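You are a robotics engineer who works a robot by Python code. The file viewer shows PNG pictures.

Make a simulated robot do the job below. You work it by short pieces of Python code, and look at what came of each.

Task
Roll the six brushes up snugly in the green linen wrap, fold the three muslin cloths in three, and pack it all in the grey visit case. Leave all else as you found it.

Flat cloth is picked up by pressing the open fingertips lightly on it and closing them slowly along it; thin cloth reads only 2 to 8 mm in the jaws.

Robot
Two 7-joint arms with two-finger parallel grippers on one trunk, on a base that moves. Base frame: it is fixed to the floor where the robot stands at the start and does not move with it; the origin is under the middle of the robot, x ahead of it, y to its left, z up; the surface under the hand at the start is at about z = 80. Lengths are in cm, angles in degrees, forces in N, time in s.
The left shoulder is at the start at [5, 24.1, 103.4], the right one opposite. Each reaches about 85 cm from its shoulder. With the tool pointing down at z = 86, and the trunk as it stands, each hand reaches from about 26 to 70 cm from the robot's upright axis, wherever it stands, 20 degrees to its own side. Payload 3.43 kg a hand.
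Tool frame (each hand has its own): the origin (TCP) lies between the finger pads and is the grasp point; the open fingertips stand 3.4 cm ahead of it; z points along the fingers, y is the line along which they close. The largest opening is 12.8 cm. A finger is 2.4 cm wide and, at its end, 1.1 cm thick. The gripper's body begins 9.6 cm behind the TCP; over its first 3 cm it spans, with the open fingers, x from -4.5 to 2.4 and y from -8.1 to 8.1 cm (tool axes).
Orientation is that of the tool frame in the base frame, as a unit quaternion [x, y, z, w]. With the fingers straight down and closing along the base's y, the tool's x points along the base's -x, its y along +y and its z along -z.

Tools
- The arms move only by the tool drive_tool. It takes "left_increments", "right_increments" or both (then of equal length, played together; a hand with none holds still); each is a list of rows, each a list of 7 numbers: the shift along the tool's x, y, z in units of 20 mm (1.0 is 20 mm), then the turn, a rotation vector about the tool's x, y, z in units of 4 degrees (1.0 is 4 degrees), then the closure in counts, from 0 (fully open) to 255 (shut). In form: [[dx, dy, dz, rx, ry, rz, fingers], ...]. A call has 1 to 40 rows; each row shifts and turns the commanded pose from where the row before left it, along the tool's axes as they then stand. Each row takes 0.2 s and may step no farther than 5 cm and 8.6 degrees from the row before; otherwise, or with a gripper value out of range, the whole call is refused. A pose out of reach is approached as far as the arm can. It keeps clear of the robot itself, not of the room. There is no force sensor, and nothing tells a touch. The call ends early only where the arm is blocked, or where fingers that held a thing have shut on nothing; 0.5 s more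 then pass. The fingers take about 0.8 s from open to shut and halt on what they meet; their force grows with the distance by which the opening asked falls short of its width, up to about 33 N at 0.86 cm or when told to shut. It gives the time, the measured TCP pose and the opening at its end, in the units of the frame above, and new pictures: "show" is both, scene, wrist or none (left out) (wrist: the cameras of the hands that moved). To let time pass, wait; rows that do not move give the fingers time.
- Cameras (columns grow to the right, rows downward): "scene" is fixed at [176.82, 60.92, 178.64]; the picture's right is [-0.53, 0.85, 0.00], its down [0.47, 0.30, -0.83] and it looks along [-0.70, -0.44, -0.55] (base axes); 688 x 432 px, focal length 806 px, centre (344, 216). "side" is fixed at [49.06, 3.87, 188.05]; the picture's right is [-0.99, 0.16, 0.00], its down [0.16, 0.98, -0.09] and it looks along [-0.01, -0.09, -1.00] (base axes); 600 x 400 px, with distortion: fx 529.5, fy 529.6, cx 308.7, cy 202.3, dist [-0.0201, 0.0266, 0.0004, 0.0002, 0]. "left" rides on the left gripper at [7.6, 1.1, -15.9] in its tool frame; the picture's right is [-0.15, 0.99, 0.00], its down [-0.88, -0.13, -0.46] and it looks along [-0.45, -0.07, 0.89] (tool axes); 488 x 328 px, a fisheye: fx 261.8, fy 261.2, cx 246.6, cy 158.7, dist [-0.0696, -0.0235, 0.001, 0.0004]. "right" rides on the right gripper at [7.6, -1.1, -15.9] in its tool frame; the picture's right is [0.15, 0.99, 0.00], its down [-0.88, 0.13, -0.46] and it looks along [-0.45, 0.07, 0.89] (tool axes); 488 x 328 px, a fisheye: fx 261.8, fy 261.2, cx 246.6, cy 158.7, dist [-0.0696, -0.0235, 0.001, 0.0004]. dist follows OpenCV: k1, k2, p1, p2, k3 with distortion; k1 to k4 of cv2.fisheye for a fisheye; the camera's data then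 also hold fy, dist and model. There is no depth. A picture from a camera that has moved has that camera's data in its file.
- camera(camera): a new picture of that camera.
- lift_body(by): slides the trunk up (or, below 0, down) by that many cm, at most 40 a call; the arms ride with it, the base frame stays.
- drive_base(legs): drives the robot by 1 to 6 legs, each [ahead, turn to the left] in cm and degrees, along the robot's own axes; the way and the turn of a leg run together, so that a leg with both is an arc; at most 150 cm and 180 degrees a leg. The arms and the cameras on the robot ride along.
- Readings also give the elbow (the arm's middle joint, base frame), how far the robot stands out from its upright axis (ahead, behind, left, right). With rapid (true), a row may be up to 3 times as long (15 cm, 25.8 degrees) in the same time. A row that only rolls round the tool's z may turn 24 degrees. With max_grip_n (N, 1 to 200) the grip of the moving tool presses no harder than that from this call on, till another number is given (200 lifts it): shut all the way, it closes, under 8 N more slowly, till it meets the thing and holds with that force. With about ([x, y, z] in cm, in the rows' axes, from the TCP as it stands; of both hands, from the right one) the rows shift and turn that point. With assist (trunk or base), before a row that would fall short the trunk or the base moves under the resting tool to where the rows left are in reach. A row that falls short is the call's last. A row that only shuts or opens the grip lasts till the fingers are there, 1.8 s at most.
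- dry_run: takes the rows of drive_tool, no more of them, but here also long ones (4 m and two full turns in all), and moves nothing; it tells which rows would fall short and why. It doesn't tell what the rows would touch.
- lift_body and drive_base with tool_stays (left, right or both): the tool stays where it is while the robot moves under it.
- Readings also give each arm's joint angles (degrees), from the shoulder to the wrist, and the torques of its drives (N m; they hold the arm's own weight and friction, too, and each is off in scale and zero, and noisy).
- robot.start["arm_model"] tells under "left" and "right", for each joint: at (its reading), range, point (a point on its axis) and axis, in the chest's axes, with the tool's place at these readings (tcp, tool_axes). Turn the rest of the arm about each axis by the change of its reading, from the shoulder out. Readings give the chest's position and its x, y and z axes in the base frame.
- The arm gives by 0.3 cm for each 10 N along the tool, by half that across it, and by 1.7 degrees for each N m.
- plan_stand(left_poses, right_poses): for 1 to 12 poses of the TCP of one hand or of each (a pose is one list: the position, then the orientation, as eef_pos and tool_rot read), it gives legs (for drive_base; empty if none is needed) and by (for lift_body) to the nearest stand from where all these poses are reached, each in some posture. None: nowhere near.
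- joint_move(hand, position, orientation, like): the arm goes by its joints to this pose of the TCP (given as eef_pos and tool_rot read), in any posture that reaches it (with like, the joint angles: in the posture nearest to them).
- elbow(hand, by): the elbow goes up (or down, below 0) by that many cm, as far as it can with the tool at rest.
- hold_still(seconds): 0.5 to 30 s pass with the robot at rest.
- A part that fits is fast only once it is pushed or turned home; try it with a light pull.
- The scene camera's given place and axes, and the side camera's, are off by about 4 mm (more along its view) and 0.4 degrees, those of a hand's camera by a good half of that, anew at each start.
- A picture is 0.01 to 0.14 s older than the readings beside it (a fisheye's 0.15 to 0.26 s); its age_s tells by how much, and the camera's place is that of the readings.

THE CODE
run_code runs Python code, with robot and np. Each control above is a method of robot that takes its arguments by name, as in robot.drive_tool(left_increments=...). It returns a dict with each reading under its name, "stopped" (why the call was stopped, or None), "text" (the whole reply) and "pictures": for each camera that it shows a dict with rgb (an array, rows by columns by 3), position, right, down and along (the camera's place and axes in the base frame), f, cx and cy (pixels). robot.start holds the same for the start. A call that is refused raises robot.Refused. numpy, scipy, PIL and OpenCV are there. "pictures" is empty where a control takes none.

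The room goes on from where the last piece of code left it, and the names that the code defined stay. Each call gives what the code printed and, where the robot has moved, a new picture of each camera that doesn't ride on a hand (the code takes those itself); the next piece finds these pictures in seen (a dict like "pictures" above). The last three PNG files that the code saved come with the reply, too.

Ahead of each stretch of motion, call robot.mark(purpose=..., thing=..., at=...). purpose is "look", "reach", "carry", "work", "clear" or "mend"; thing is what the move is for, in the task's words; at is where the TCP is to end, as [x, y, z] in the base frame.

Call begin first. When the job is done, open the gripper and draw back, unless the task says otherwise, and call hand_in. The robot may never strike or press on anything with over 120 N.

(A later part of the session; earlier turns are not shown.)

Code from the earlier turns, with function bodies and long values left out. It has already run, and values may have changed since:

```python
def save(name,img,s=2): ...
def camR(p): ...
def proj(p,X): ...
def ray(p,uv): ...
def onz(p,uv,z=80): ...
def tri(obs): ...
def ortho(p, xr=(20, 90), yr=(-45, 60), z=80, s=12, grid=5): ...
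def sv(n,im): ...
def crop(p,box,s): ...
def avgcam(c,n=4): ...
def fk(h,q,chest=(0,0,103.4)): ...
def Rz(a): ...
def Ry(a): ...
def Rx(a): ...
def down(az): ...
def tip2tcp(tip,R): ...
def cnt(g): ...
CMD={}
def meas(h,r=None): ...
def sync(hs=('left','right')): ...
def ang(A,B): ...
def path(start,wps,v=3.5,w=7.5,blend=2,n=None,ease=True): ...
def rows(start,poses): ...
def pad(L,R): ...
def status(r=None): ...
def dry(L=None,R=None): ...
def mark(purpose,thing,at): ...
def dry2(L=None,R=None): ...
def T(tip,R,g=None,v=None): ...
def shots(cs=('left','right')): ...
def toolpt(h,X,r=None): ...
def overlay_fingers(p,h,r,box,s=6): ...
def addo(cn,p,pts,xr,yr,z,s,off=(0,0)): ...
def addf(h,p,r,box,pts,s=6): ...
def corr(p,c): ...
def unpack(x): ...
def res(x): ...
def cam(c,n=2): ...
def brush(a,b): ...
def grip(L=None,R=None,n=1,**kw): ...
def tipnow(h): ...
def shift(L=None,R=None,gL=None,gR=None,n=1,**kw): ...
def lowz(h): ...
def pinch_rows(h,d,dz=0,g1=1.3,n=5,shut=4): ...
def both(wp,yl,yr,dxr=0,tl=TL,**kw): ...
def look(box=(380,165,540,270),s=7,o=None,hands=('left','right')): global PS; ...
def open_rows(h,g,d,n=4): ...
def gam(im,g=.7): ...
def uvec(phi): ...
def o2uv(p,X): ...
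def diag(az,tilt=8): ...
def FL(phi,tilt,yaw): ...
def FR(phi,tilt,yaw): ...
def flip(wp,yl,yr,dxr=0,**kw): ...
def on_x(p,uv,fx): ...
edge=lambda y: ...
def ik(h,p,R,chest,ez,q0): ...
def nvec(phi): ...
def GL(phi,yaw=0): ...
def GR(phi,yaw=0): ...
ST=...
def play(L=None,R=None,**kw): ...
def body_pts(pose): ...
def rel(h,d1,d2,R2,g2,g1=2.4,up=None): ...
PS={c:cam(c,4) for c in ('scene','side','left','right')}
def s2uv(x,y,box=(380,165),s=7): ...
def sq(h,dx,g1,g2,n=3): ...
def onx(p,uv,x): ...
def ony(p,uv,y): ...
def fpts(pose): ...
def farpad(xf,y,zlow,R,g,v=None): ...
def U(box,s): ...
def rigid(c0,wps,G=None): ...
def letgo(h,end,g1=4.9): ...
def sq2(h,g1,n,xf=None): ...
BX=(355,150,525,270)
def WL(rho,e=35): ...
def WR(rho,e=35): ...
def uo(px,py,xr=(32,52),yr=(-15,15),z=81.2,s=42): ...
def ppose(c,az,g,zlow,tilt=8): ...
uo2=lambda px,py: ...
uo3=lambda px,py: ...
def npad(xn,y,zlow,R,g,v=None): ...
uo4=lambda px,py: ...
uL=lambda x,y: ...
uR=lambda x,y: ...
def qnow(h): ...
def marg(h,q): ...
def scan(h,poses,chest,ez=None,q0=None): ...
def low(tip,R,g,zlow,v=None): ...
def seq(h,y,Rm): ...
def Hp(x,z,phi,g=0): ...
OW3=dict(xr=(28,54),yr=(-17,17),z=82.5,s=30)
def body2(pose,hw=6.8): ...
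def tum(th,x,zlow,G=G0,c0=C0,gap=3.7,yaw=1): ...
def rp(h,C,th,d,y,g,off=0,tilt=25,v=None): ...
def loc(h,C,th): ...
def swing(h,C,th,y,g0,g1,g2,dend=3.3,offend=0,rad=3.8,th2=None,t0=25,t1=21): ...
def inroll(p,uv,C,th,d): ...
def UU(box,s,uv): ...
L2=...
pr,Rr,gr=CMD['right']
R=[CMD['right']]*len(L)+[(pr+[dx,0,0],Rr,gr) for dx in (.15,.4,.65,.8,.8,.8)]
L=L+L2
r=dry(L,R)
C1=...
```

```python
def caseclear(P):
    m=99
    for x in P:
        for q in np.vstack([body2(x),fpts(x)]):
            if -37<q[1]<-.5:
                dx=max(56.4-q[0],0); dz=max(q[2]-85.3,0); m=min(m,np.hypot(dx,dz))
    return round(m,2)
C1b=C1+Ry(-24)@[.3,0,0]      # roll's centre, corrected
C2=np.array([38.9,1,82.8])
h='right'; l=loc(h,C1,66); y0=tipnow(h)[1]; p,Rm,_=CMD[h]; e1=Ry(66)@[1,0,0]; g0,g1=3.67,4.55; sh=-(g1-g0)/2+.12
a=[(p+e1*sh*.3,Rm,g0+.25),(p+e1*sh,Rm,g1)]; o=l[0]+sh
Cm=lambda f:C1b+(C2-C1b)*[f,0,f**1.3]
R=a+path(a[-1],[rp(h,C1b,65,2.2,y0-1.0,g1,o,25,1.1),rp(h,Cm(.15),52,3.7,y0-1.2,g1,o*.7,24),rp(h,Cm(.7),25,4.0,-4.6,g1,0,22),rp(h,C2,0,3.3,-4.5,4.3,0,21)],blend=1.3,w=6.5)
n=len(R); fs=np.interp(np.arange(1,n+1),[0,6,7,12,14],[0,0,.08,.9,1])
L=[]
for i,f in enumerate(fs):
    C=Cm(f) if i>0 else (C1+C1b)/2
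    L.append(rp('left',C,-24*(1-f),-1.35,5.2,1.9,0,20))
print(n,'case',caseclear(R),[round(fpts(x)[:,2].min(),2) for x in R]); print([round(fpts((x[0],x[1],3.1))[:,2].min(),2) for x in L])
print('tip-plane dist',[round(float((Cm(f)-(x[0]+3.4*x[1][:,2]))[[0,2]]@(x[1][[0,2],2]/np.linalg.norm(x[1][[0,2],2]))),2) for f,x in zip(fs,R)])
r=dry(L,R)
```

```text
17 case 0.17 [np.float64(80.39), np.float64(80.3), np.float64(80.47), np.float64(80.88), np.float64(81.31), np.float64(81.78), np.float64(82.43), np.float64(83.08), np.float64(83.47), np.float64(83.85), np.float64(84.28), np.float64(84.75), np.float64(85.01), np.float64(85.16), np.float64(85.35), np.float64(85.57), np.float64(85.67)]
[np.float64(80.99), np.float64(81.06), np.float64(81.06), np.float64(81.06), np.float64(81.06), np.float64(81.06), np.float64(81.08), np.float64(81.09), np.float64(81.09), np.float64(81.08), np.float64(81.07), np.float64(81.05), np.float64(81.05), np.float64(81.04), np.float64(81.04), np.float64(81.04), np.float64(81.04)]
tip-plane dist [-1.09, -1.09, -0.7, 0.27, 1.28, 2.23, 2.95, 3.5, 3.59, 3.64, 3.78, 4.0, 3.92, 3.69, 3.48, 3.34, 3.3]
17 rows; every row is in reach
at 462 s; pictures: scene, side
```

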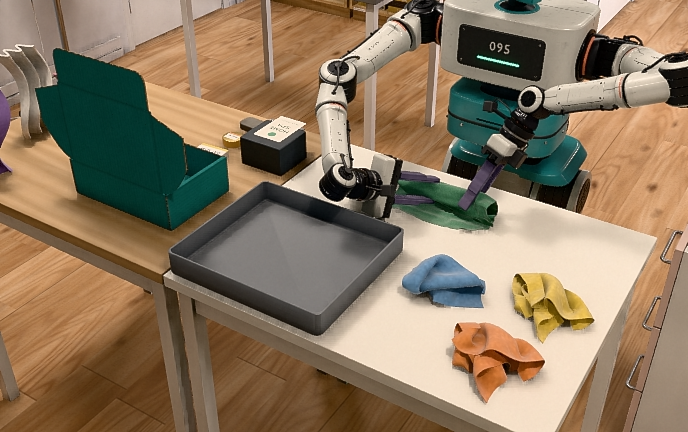

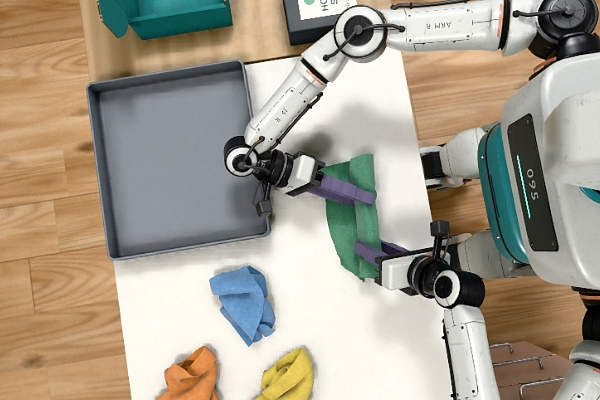

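```python
R=a+path(a[-1],[rp(h,C1b,62,.7,y0-.6,g1,o+.05,25,1.0),rp(h,C1b,52,2.2,y0-1.1,g1,o+.55,24.5,1.0),rp(h,Cm(.15),40,3.6,y0-1.2,g1,o*.5+.4,24),rp(h,Cm(.7),20,3.9,-4.6,g1,0,22),rp(h,C2,0,3.3,-4.5,4.3,0,21)],blend=1.2,w=6.5)
n=len(R); fs=np.interp(np.arange(1,n+1),[0,7,8,12,14],[0,0,.1,.9,1])
L=[rp('left',Cm(f) if i>0 else (C1+C1b)/2,-24*(1-f),-1.35,5.2,1.9,0,20) for i,f in enumerate(fs)]
print(n,'case',caseclear(R))
for f,x in list(zip(fs,R))[:10]:
    q=(fpts(x)-Cm(f))@Ry(66+24*f)   # block frame: e1,y,e3
    i=np.argsort(q[:,0]); lead=q[i[4:]]; tr=q[i[:4]]
    print('f %.2f lead e1 %.2f e3 %.2f | trail e1 %.2f e3 %.2f'%(f,lead[:,0].min(),lead[:,2].min(),tr[:,0].max(),tr[:,2].min()))
r=dry(L,R)
if 'every row' in r['text'] and caseclear(R)>1.0:
    mark('work','brushes in the green linen wrap',L[-1][0]); play(L,R)
    look(BX,8,OW3,('left','right'))
```

```text
15 case 0.27
f 0.00 lead e1 1.86 e3 -1.60 | trail e1 -2.06 e3 -1.60
f 0.00 lead e1 1.95 e3 -1.60 | trail e1 -2.60 e3 -1.60
f 0.00 lead e1 1.94 e3 -1.16 | trail e1 -2.59 e3 -1.25
f 0.00 lead e1 1.92 e3 -0.17 | trail e1 -2.57 e3 -0.46
f 0.00 lead e1 1.88 e3 0.90 | trail e1 -2.52 e3 0.21
f 0.00 lead e1 1.75 e3 2.05 | trail e1 -2.45 e3 0.77
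f 0.00 lead e1 1.28 e3 3.04 | trail e1 -2.69 e3 1.17
f 0.10 lead e1 0.40 e3 3.83 | trail e1 -3.16 e3 1.17
f 0.30 lead e1 -0.64 e3 3.94 | trail e1 -3.57 e3 0.38
f 0.50 lead e1 -1.67 e3 3.82 | trail e1 -3.87 e3 -0.52
15 rows; every row is in reach
at 464 s; pictures: scene, side
```

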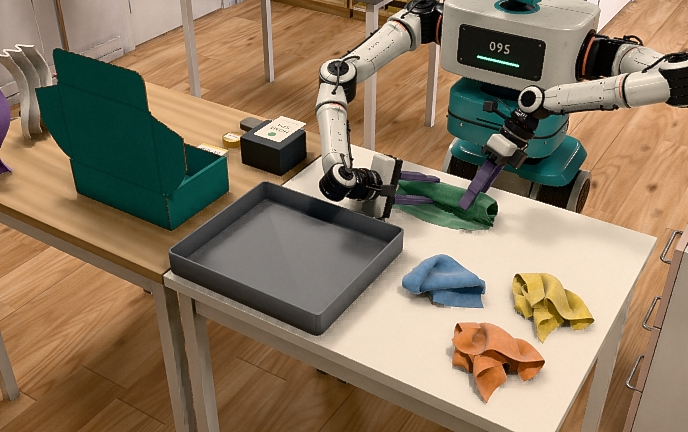

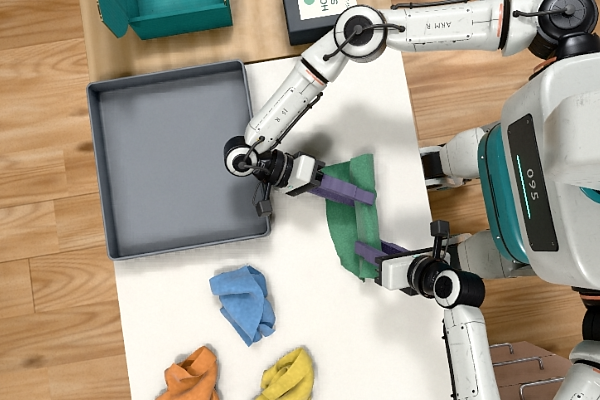

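```python
import cv2
def wire(c,box,s,h,xs,hw,zs):
    im=np.ascontiguousarray(gam(crop(PS[c],box,s))); p,Rm=meas(h)
    for z in zs:
        pts=[p+Rm@[x,y,z] for x,y in((xs[0],-hw),(xs[0],hw),(xs[1],hw),(xs[1],-hw))]
        uv=np.array([np.asarray(proj(PS[c],q)).reshape(-1)[:2] for q in pts]); uv=((uv-[box[0],box[1]]+.5)*s).astype(np.int32)
        cv2.polylines(im,[uv],True,(255,0,0) if z==zs[0] else (0,255,255) if z==zs[1] else (255,255,0),1)
    return im
sv('a.png',wire('scene',(320,130,440,240),9,'right',(-4.5,2.4),6.8,(-9.6,-12.6,-15.5)))
sv('b.png',wire('side',(225,125,345,225),9,'right',(-4.5,2.4),6.8,(-9.6,-12.6,-15.5)))
for x in R[:9]:
    q=body2(x); i=np.argmin([np.hypot(max(56.4-v[0],0),max(v[2]-85.3,0)) for v in q]); print(i,np.round(q[i],1))
```

```text
11 [55.9 -9.1 84.6]
11 [55.8 -9.1 84.8]
11 [56.1 -9.3 85.2]
11 [56.9 -9.6 86.3]
10 [55.3 -8.6 86.7]
9 [53.6 -7.6 87.2]
4 [ 53.7 -15.1  89.3]
3 [ 51.9 -13.9  89.4]
3 [ 51.4 -13.8  91. ]
at 464 s; pictures: a.png, b.png
```

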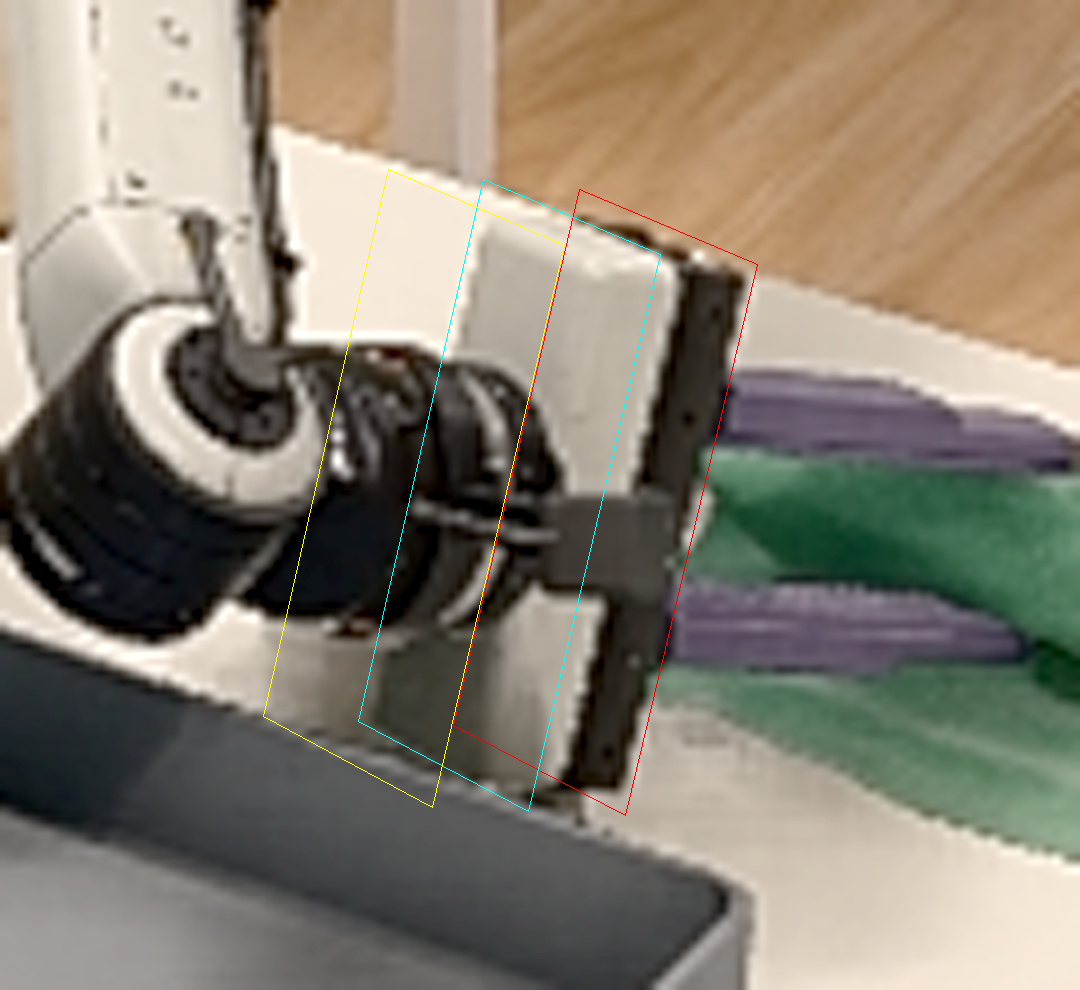

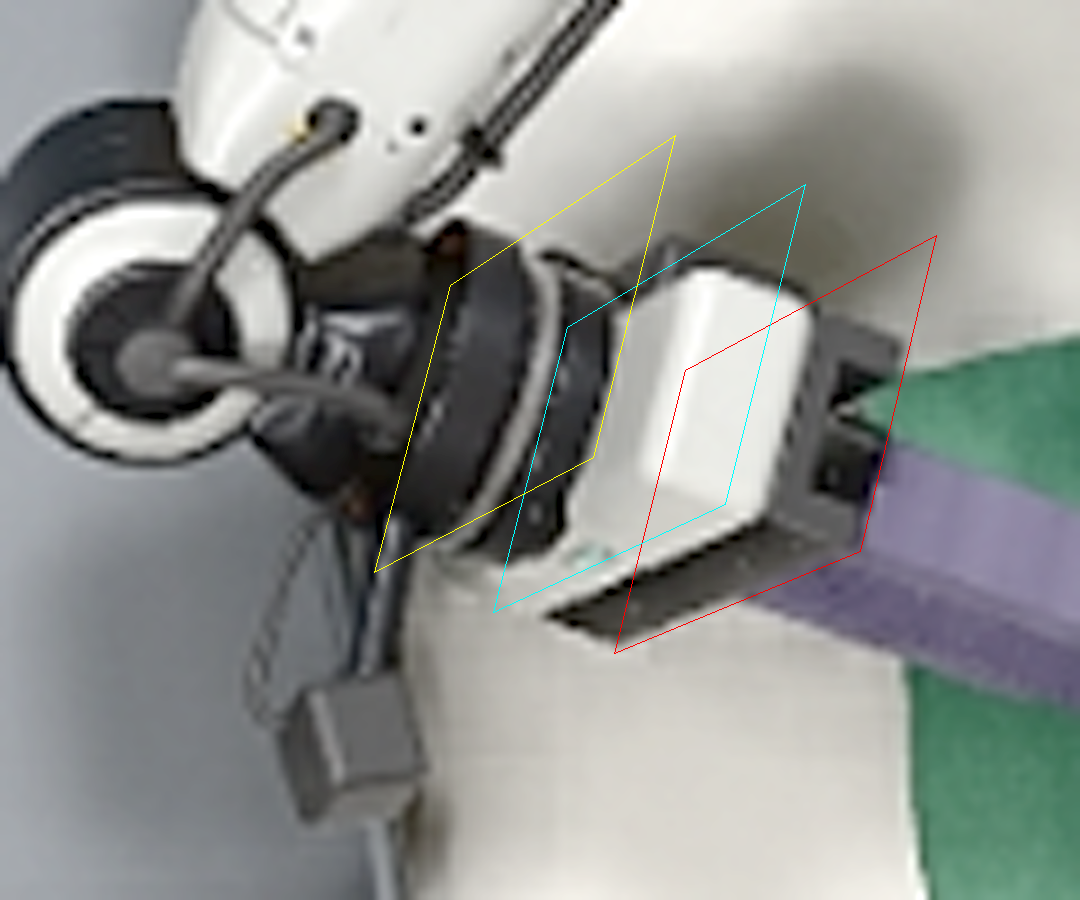

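```python
def body2(pose,hw=6.6):
    p,R=pose[:2]; return np.array([p+R@[x,y,z] for x in(-2.6,2.4) for y in(-hw,hw) for z in(-9.6,-12,-14.2)]+[p+R@[-4.5,y,z] for y in(-3,3) for z in(-9.6,-14)])
print(caseclear(R))
if caseclear(R)>1.0:
    mark('work','brushes in the green linen wrap',L[-1][0]); play(L,R)
    look(BX,8,OW3,('left','right'))
```

```text
0.91
at 464 s; pictures: none, as the robot has not moved
```

```python
mark('work','brushes in the green linen wrap',L[-1][0]); play(L,R)
look(BX,8,OW3,('left','right'))
```

```text
L pos [38.91  6.19 84.54] err [ 0.01 -0.17 -0.1 ] rot err 0.2 gap 2.94 q [110.7, 36.2, -117.4, 116.8, -74.5, 50.6, -18.5] elb [29.7, 41.0, 116.9]
R pos [38.93 -5.7  89.17] err [ 0.03  0.02 -0.1 ] rot err 0.5 gap 4.26 q [108.3, 39.1, -105.8, 116.3, -72.2, 60.2, -17.8] elb [29.2, -42.2, 115.9]
t 467.7 stopped None chest [-0.0, 0.0, 108.5]
wall 95 s, rows 15
at 468 s; pictures: scene, side, a.png, b.png, c.png
```

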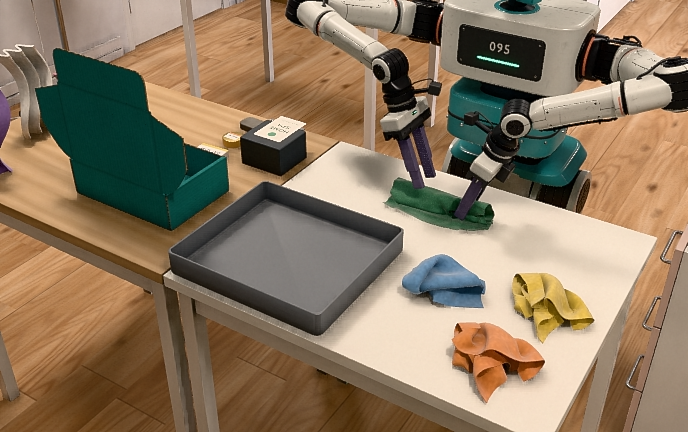

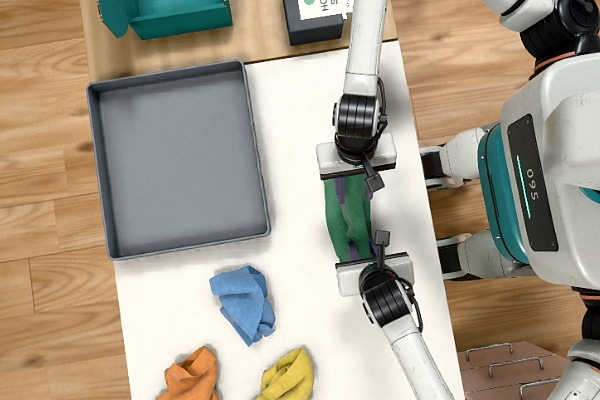

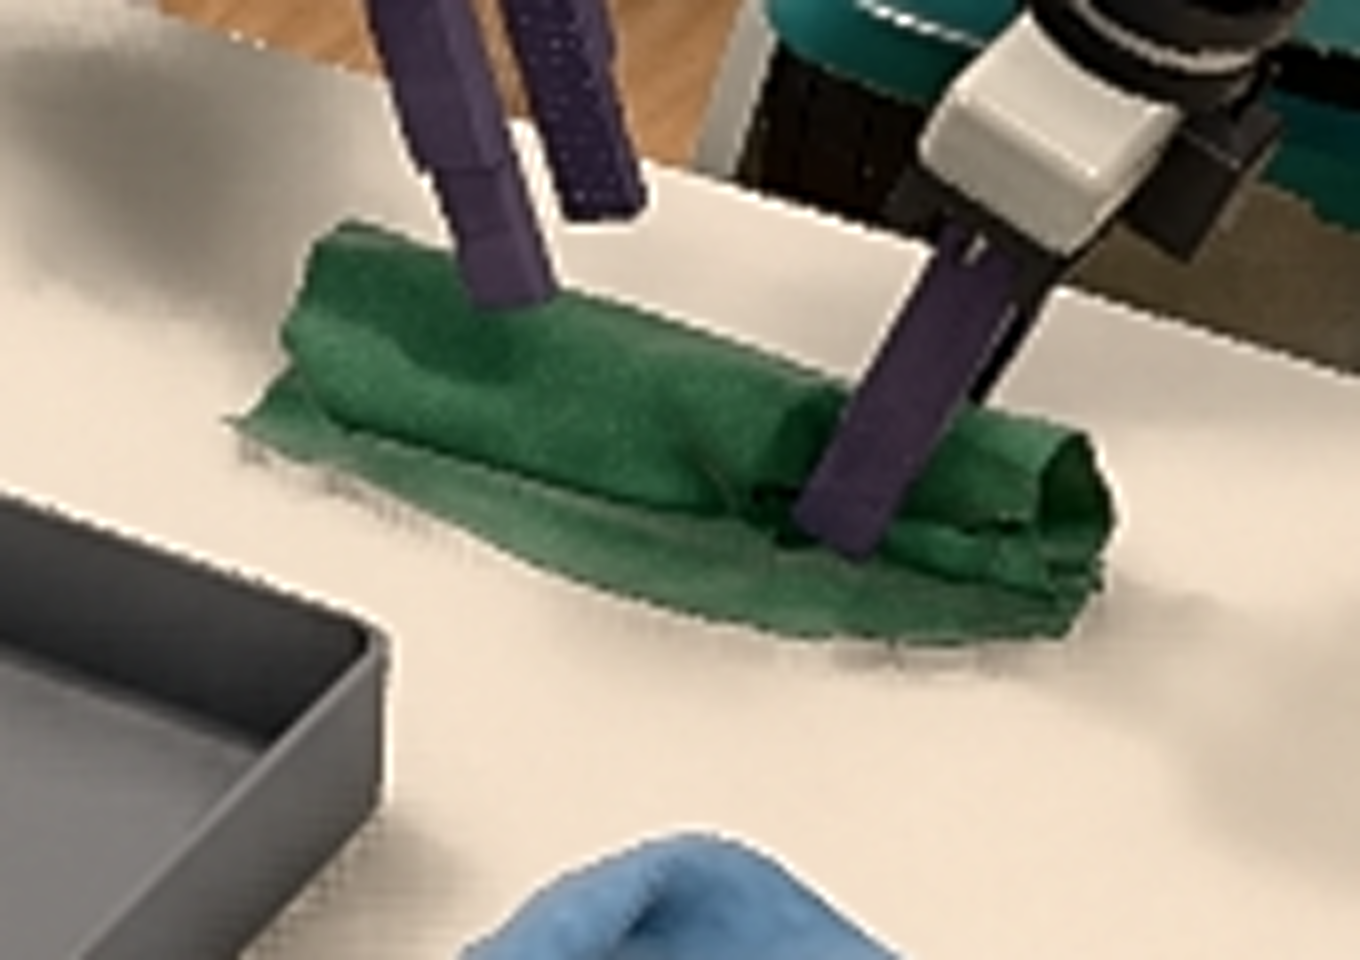

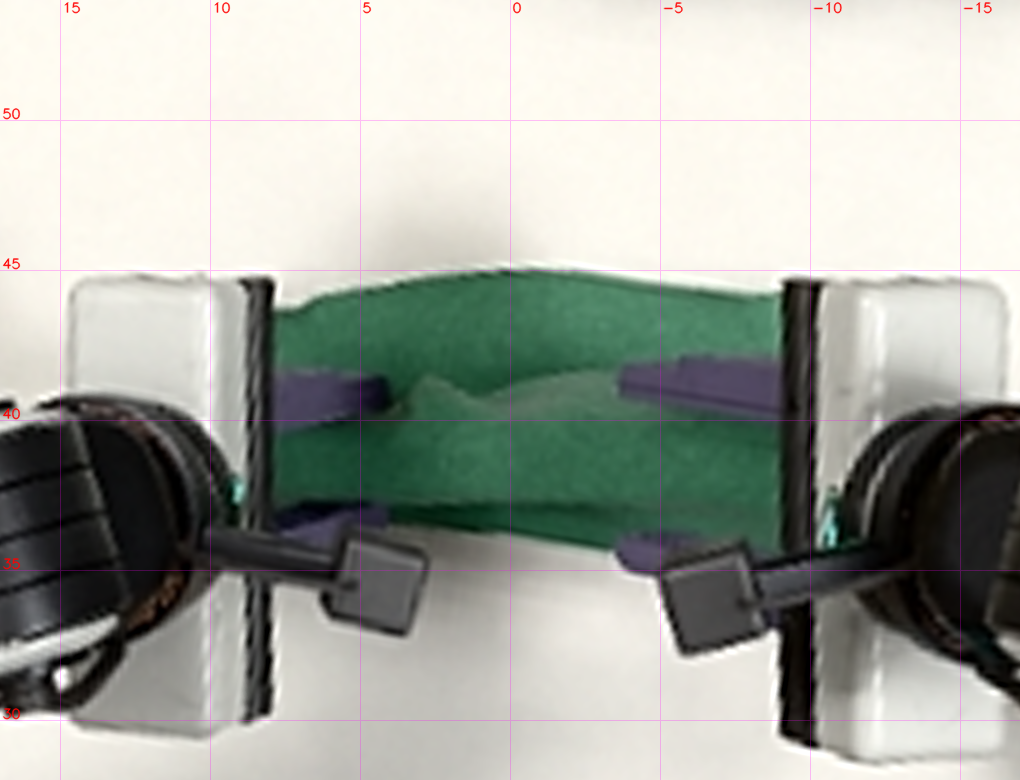

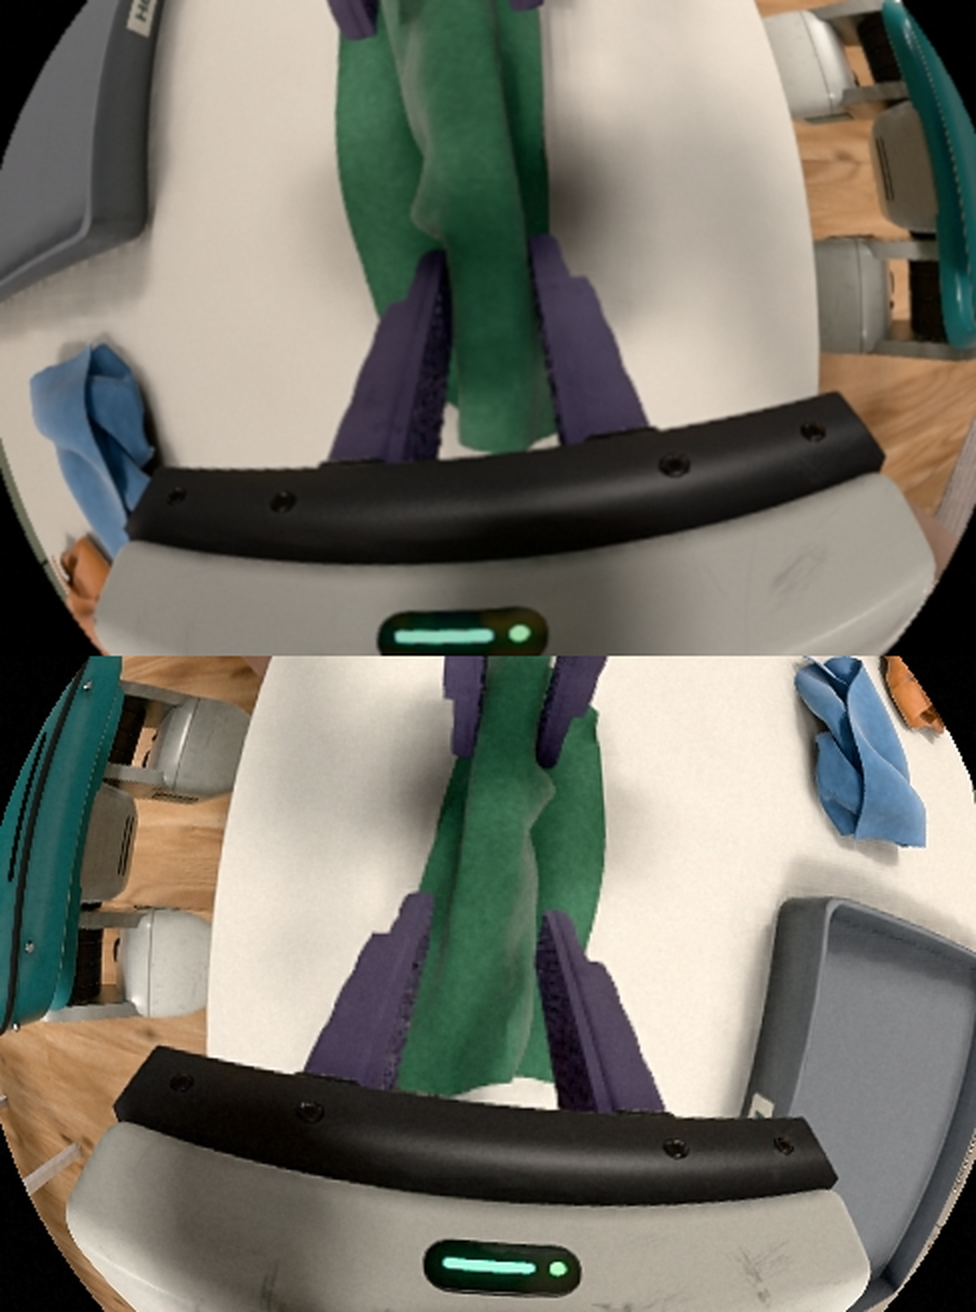

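```python
C2=np.array([38.9,1,83.05])
R=path(CMD['right'],[rp('right',C2,0,2.3,-4.5,4.3,.2,21,1.0),rp('right',C2,0,-1.4,-4.5,4.1,.2,21,1.0)],blend=1.2)
R=R+[rp('right',C2,0,-1.45,-4.5,g,o,21) for g,o in ((3.6,.12),(3.1,.05),(2.6,0),(2.1,0),(1.9,0),(1.9,0))]
L=[rp('left',C2,0,-1.35,5.2,1.9,0,20)]*len(R)
mark('work','brushes in the green linen wrap',R[-1][0]); play(L,R)
look(BX,8,OW3,('left','right'))
```

```text
L pos [39.14  6.28 84.72] err [ 0.24 -0.08 -0.17] rot err 0.2 gap 2.94 q [111.0, 36.2, -117.3, 116.7, -74.5, 50.9, -18.3] elb [29.7, 41.0, 117.0]
R pos [39.36 -5.59 85.04] err [0.46 0.13 0.27] rot err 0.4 gap 2.48 q [103.5, 38.5, -108.4, 115.9, -78.1, 56.1, -17.8] elb [29.9, -41.9, 113.8]
t 472.2 stopped None chest [0.08, 0.01, 108.5]
wall 123 s, rows 12
at 473 s; pictures: scene, side, a.png, b.png, c.png
```

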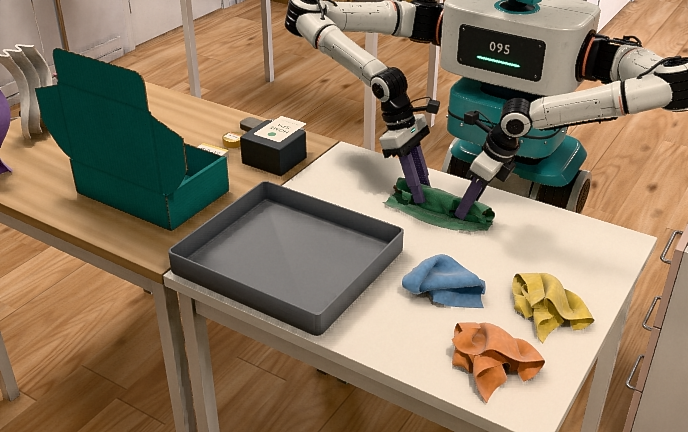

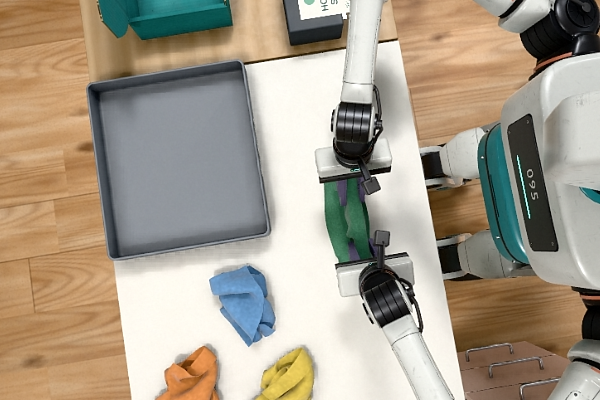

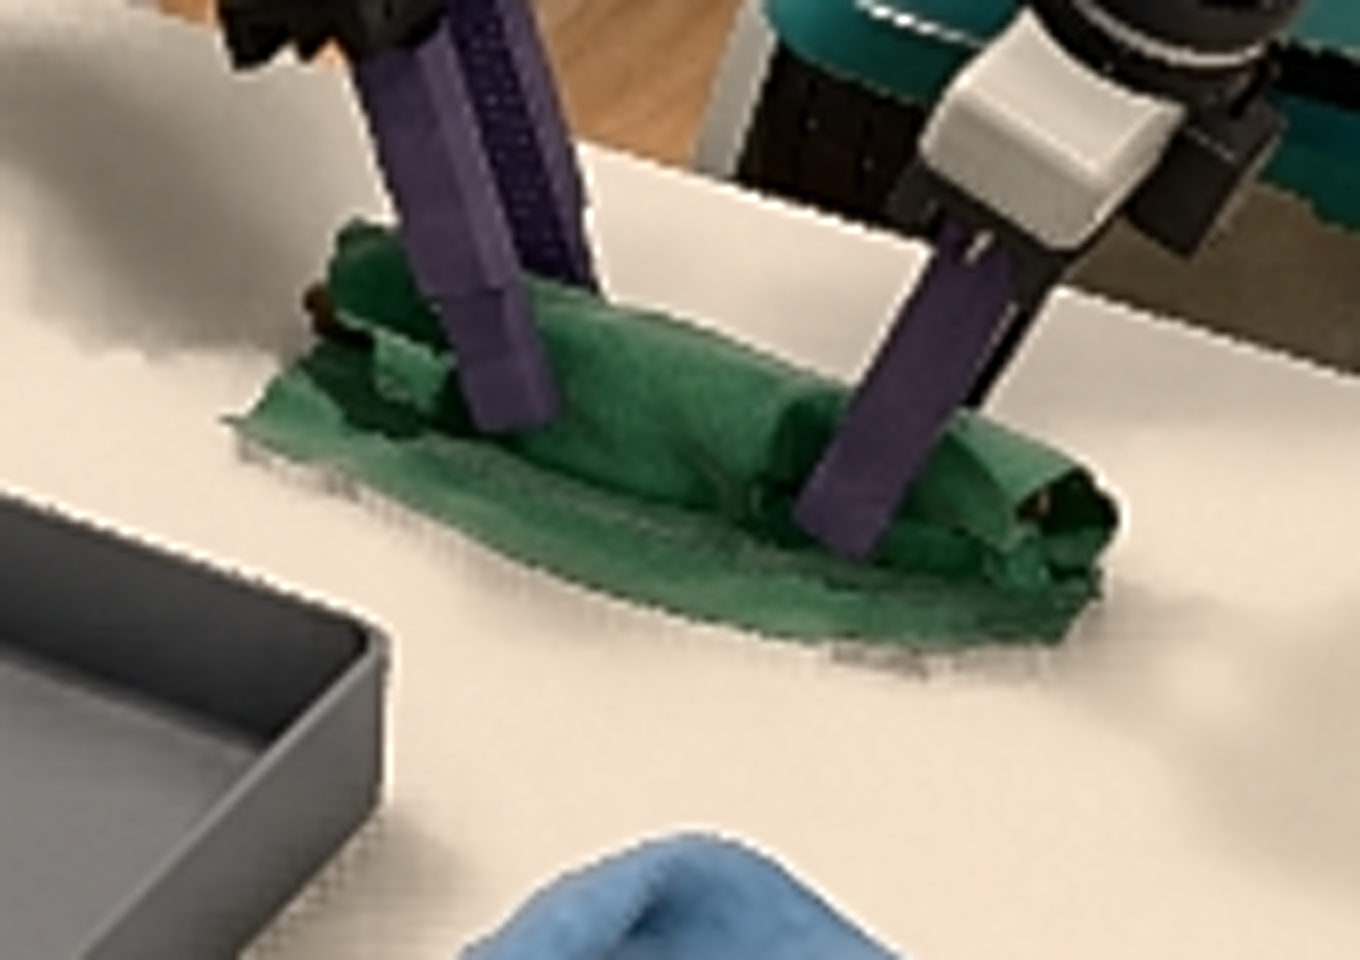

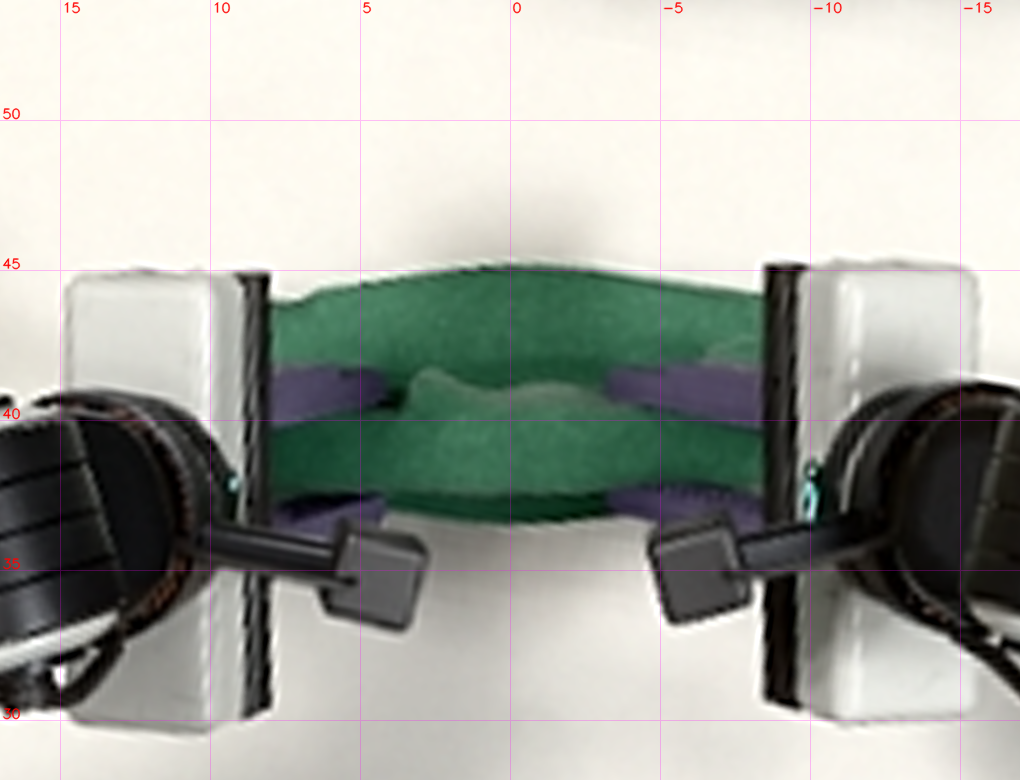

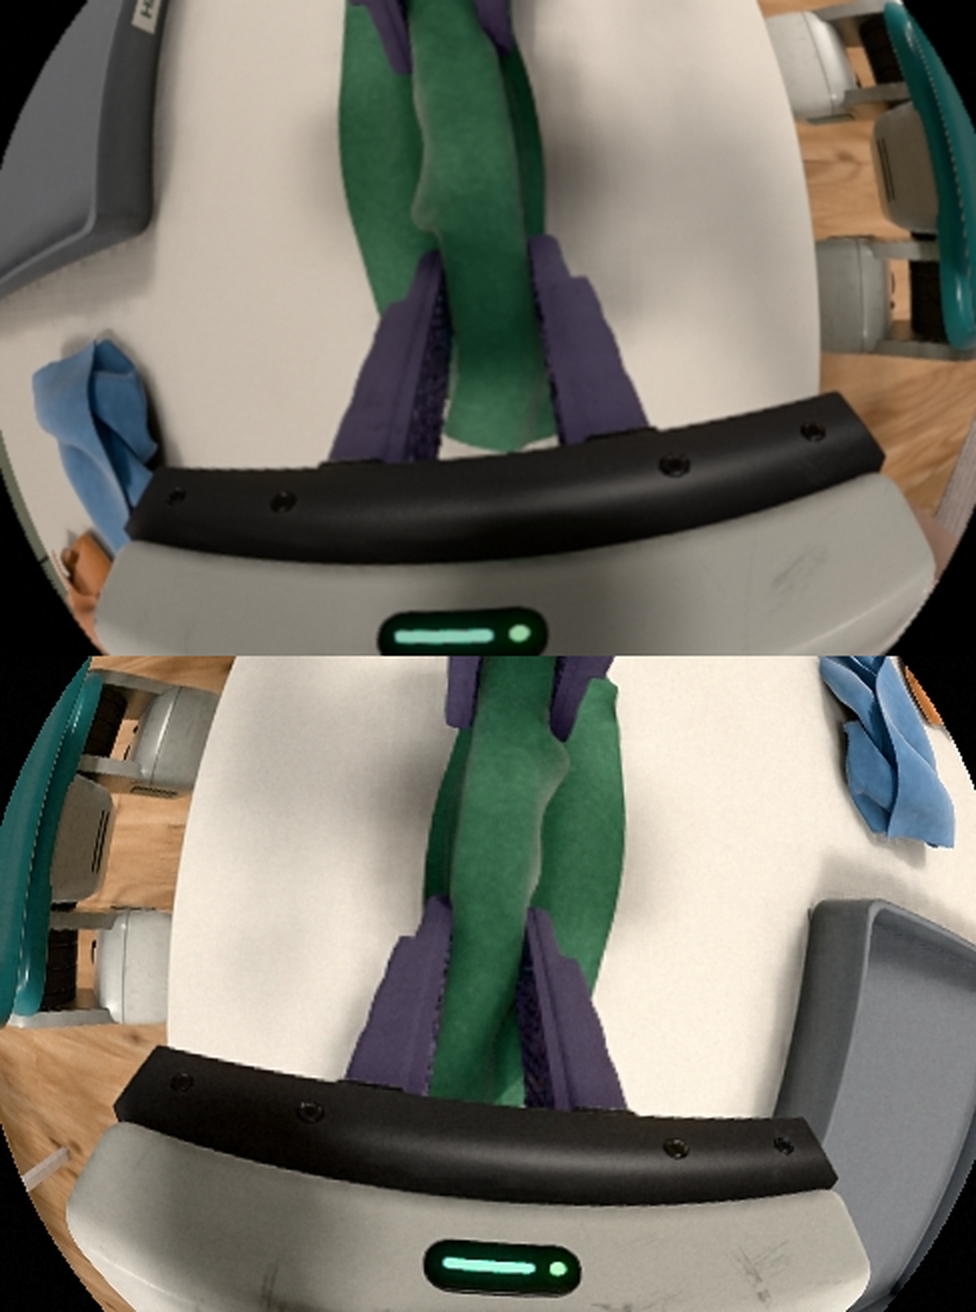

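```python
ims=[cam('scene') for _ in range(4)]
P=dict(ims[0]); P['rgb']=np.mean([i['rgb'].astype(float) for i in ims],0).astype(np.uint8)
sv('a.png',gam(crop(P,(378,168,448,228),18)))
sv('b.png',gam(crop(P,(440,188,505,240),18)))
sv('c.png',gam(crop(PS['right'],(190,90,330,230),8)))
print(ST['right_joint torques'] if 'right_joint torques' in ST else [k for k in ST])
```

```text
[7.85, -1.17, 3.75, 2.18, 1.3, 0.79, 0.13]
at 477 s; pictures: a.png, b.png, c.png
```

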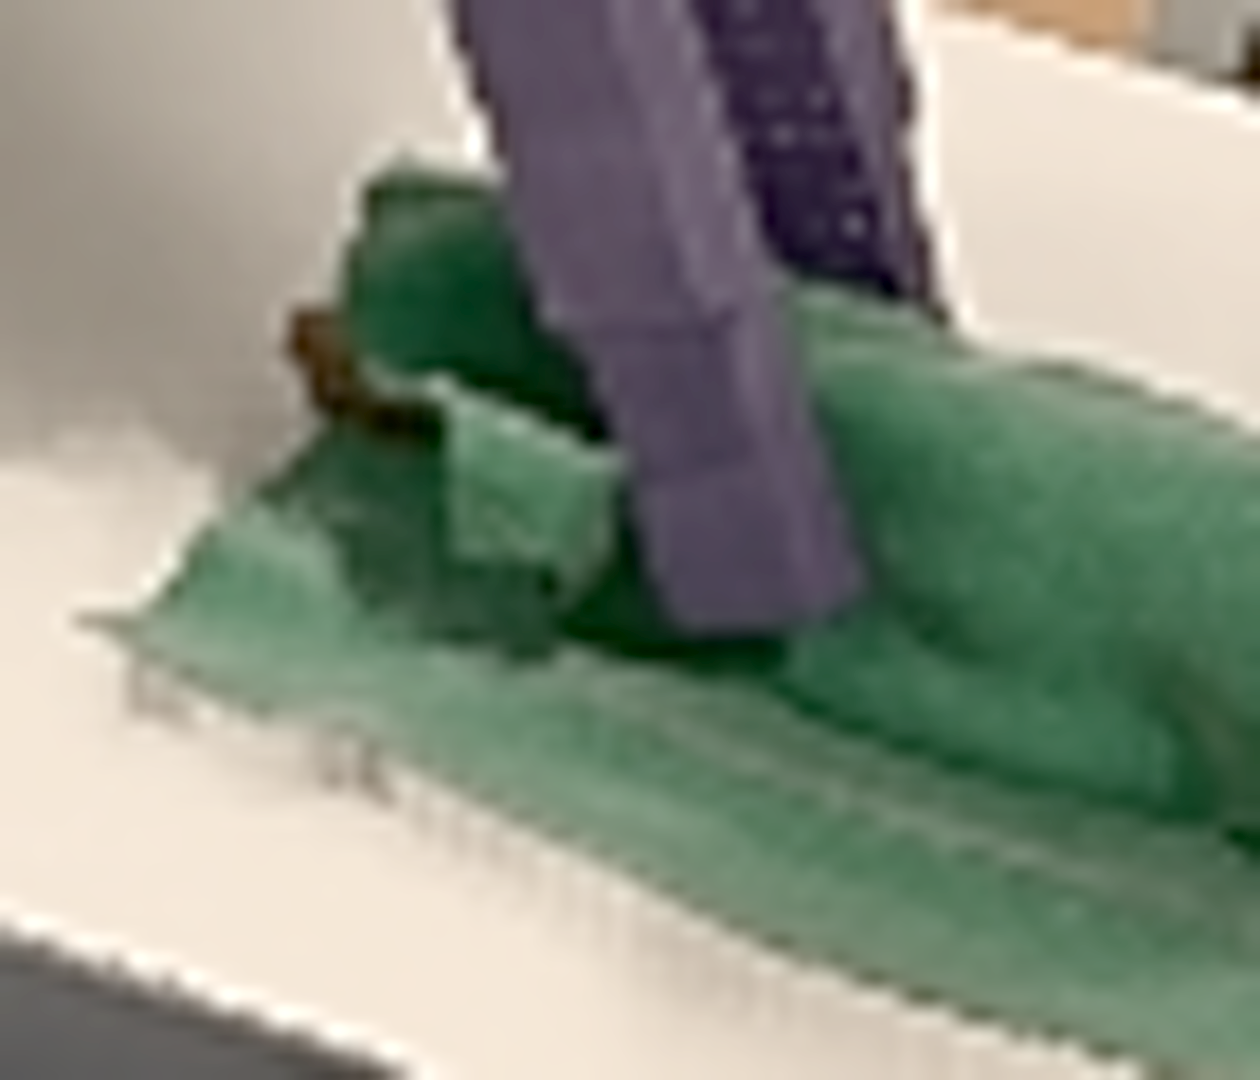

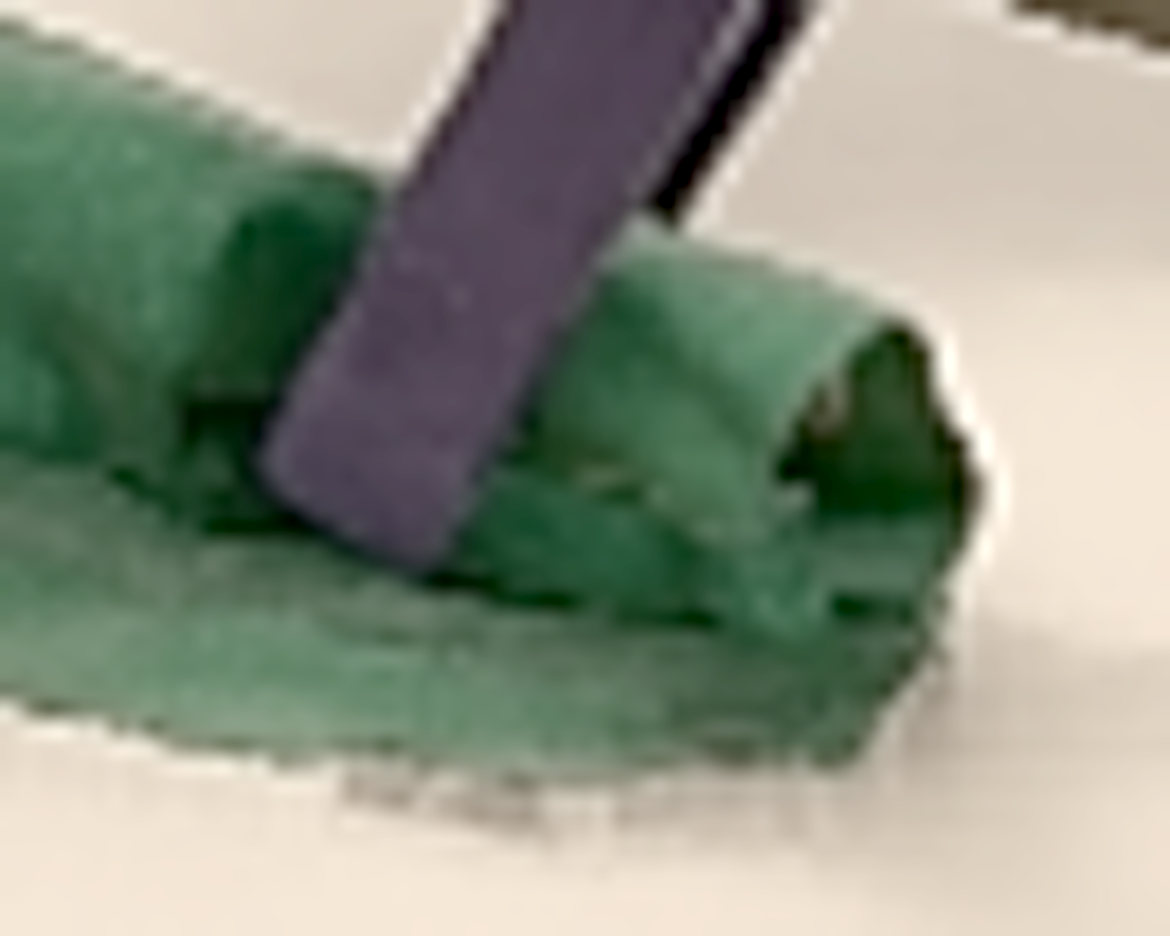

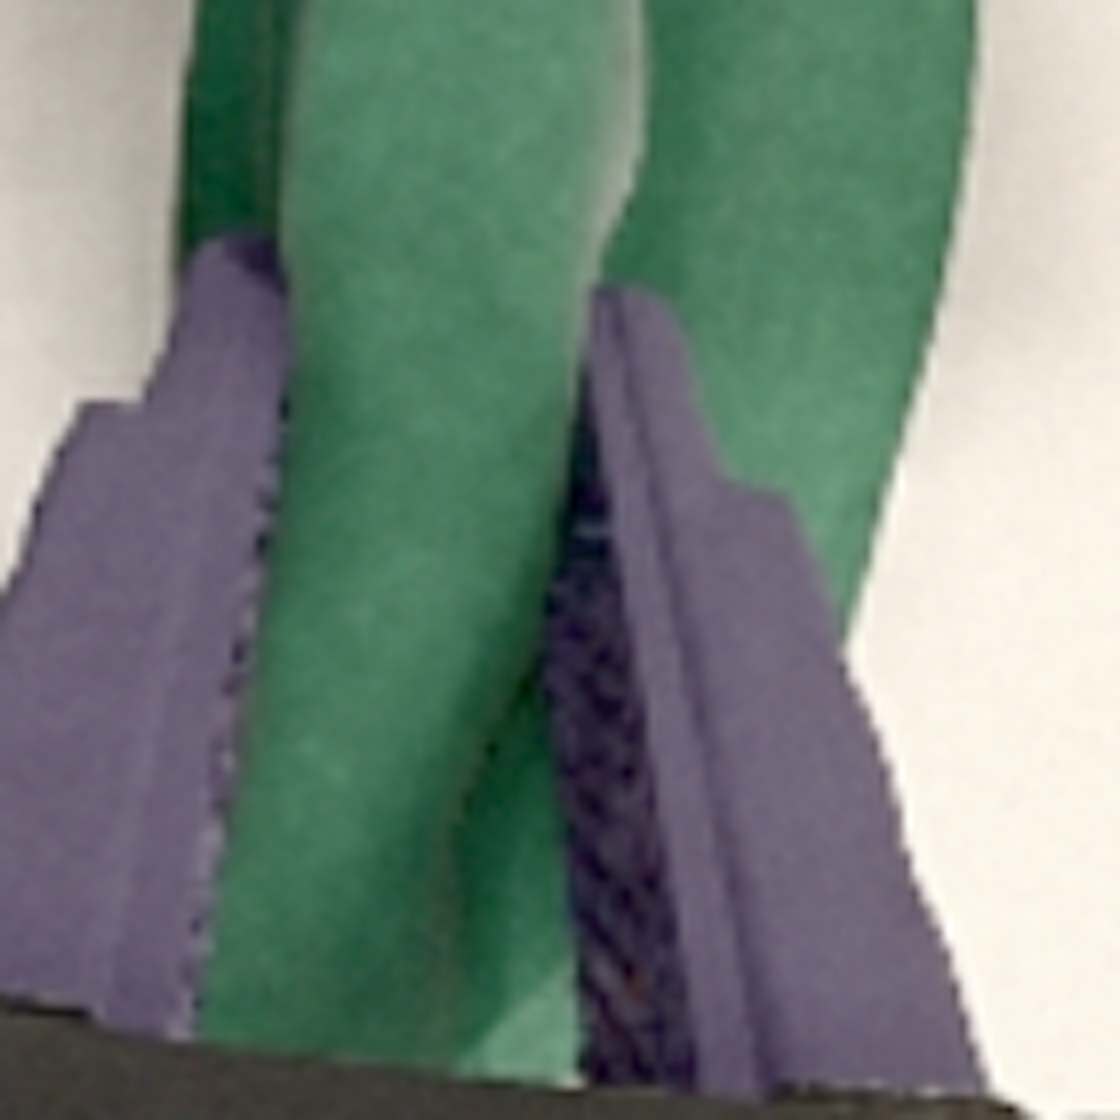

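```python
B1=(378,168,448,228)
for nm,uv in(('head tip',(295,320)),('head low',(400,425)),('bump top l',(440,385)),('bump top r',(620,460)),('bump low l',(455,550)),('mouth top',(385,170)),('tail corner',(85,622)),('finger low outer',(680,630))):
    print(nm,[np.round(onz(P,UU(B1,18,uv),z),1).reshape(-1).tolist() for z in (80.5,81.5,82.5,83.5,84.5)])
p,Rm=meas('right'); print(np.round(fpts((p,Rm,2.48)),2))
sv('a.png',gam(ortho(cam('side'),xr=(32,48),yr=(-14,14),z=82,s=45)))
sv('b.png',gam(crop(cam('left'),(150,0,300,130),8)))
```

```text
head tip [[35.8, -13.6, 80.5], [37.3, -12.8, 81.5], [38.7, -12.0, 82.5], [40.2, -11.3, 83.5], [41.6, -10.5, 84.5]]
head low [[37.4, -11.2, 80.5], [38.8, -10.4, 81.5], [40.2, -9.7, 82.5], [41.7, -9.0, 83.5], [43.1, -8.2, 84.5]]
bump top l [[36.2, -11.2, 80.5], [37.7, -10.5, 81.5], [39.1, -9.7, 82.5], [40.6, -9.0, 83.5], [42.0, -8.3, 84.5]]
bump top r [[36.6, -8.4, 80.5], [38.0, -7.7, 81.5], [39.5, -7.0, 82.5], [40.9, -6.3, 83.5], [42.4, -5.6, 84.5]]
bump low l [[39.6, -9.2, 80.5], [41.0, -8.4, 81.5], [42.4, -7.7, 82.5], [43.8, -7.0, 83.5], [45.2, -6.3, 84.5]]
mouth top [[31.9, -14.4, 80.5], [33.4, -13.6, 81.5], [34.9, -12.8, 82.5], [36.4, -12.1, 83.5], [37.9, -11.3, 84.5]]
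tail corner [[43.6, -12.3, 80.5], [44.9, -11.5, 81.5], [46.3, -10.8, 82.5], [47.6, -10.0, 83.5], [49.0, -9.3, 84.5]]
finger low outer [[39.7, -5.9, 80.5], [41.1, -5.2, 81.5], [42.6, -4.5, 82.5], [44.0, -3.8, 83.5], [45.4, -3.2, 84.5]]
[[40.59 -3.23 82.31]
 [41.69 -3.22 82.31]
 [38.11 -3.25 82.31]
 [37.01 -3.25 82.31]
 [40.6  -5.47 81.44]
 [41.7  -5.46 81.44]
 [38.12 -5.48 81.44]
 [37.02 -5.49 81.44]]
at 480 s; pictures: a.png, b.png
```

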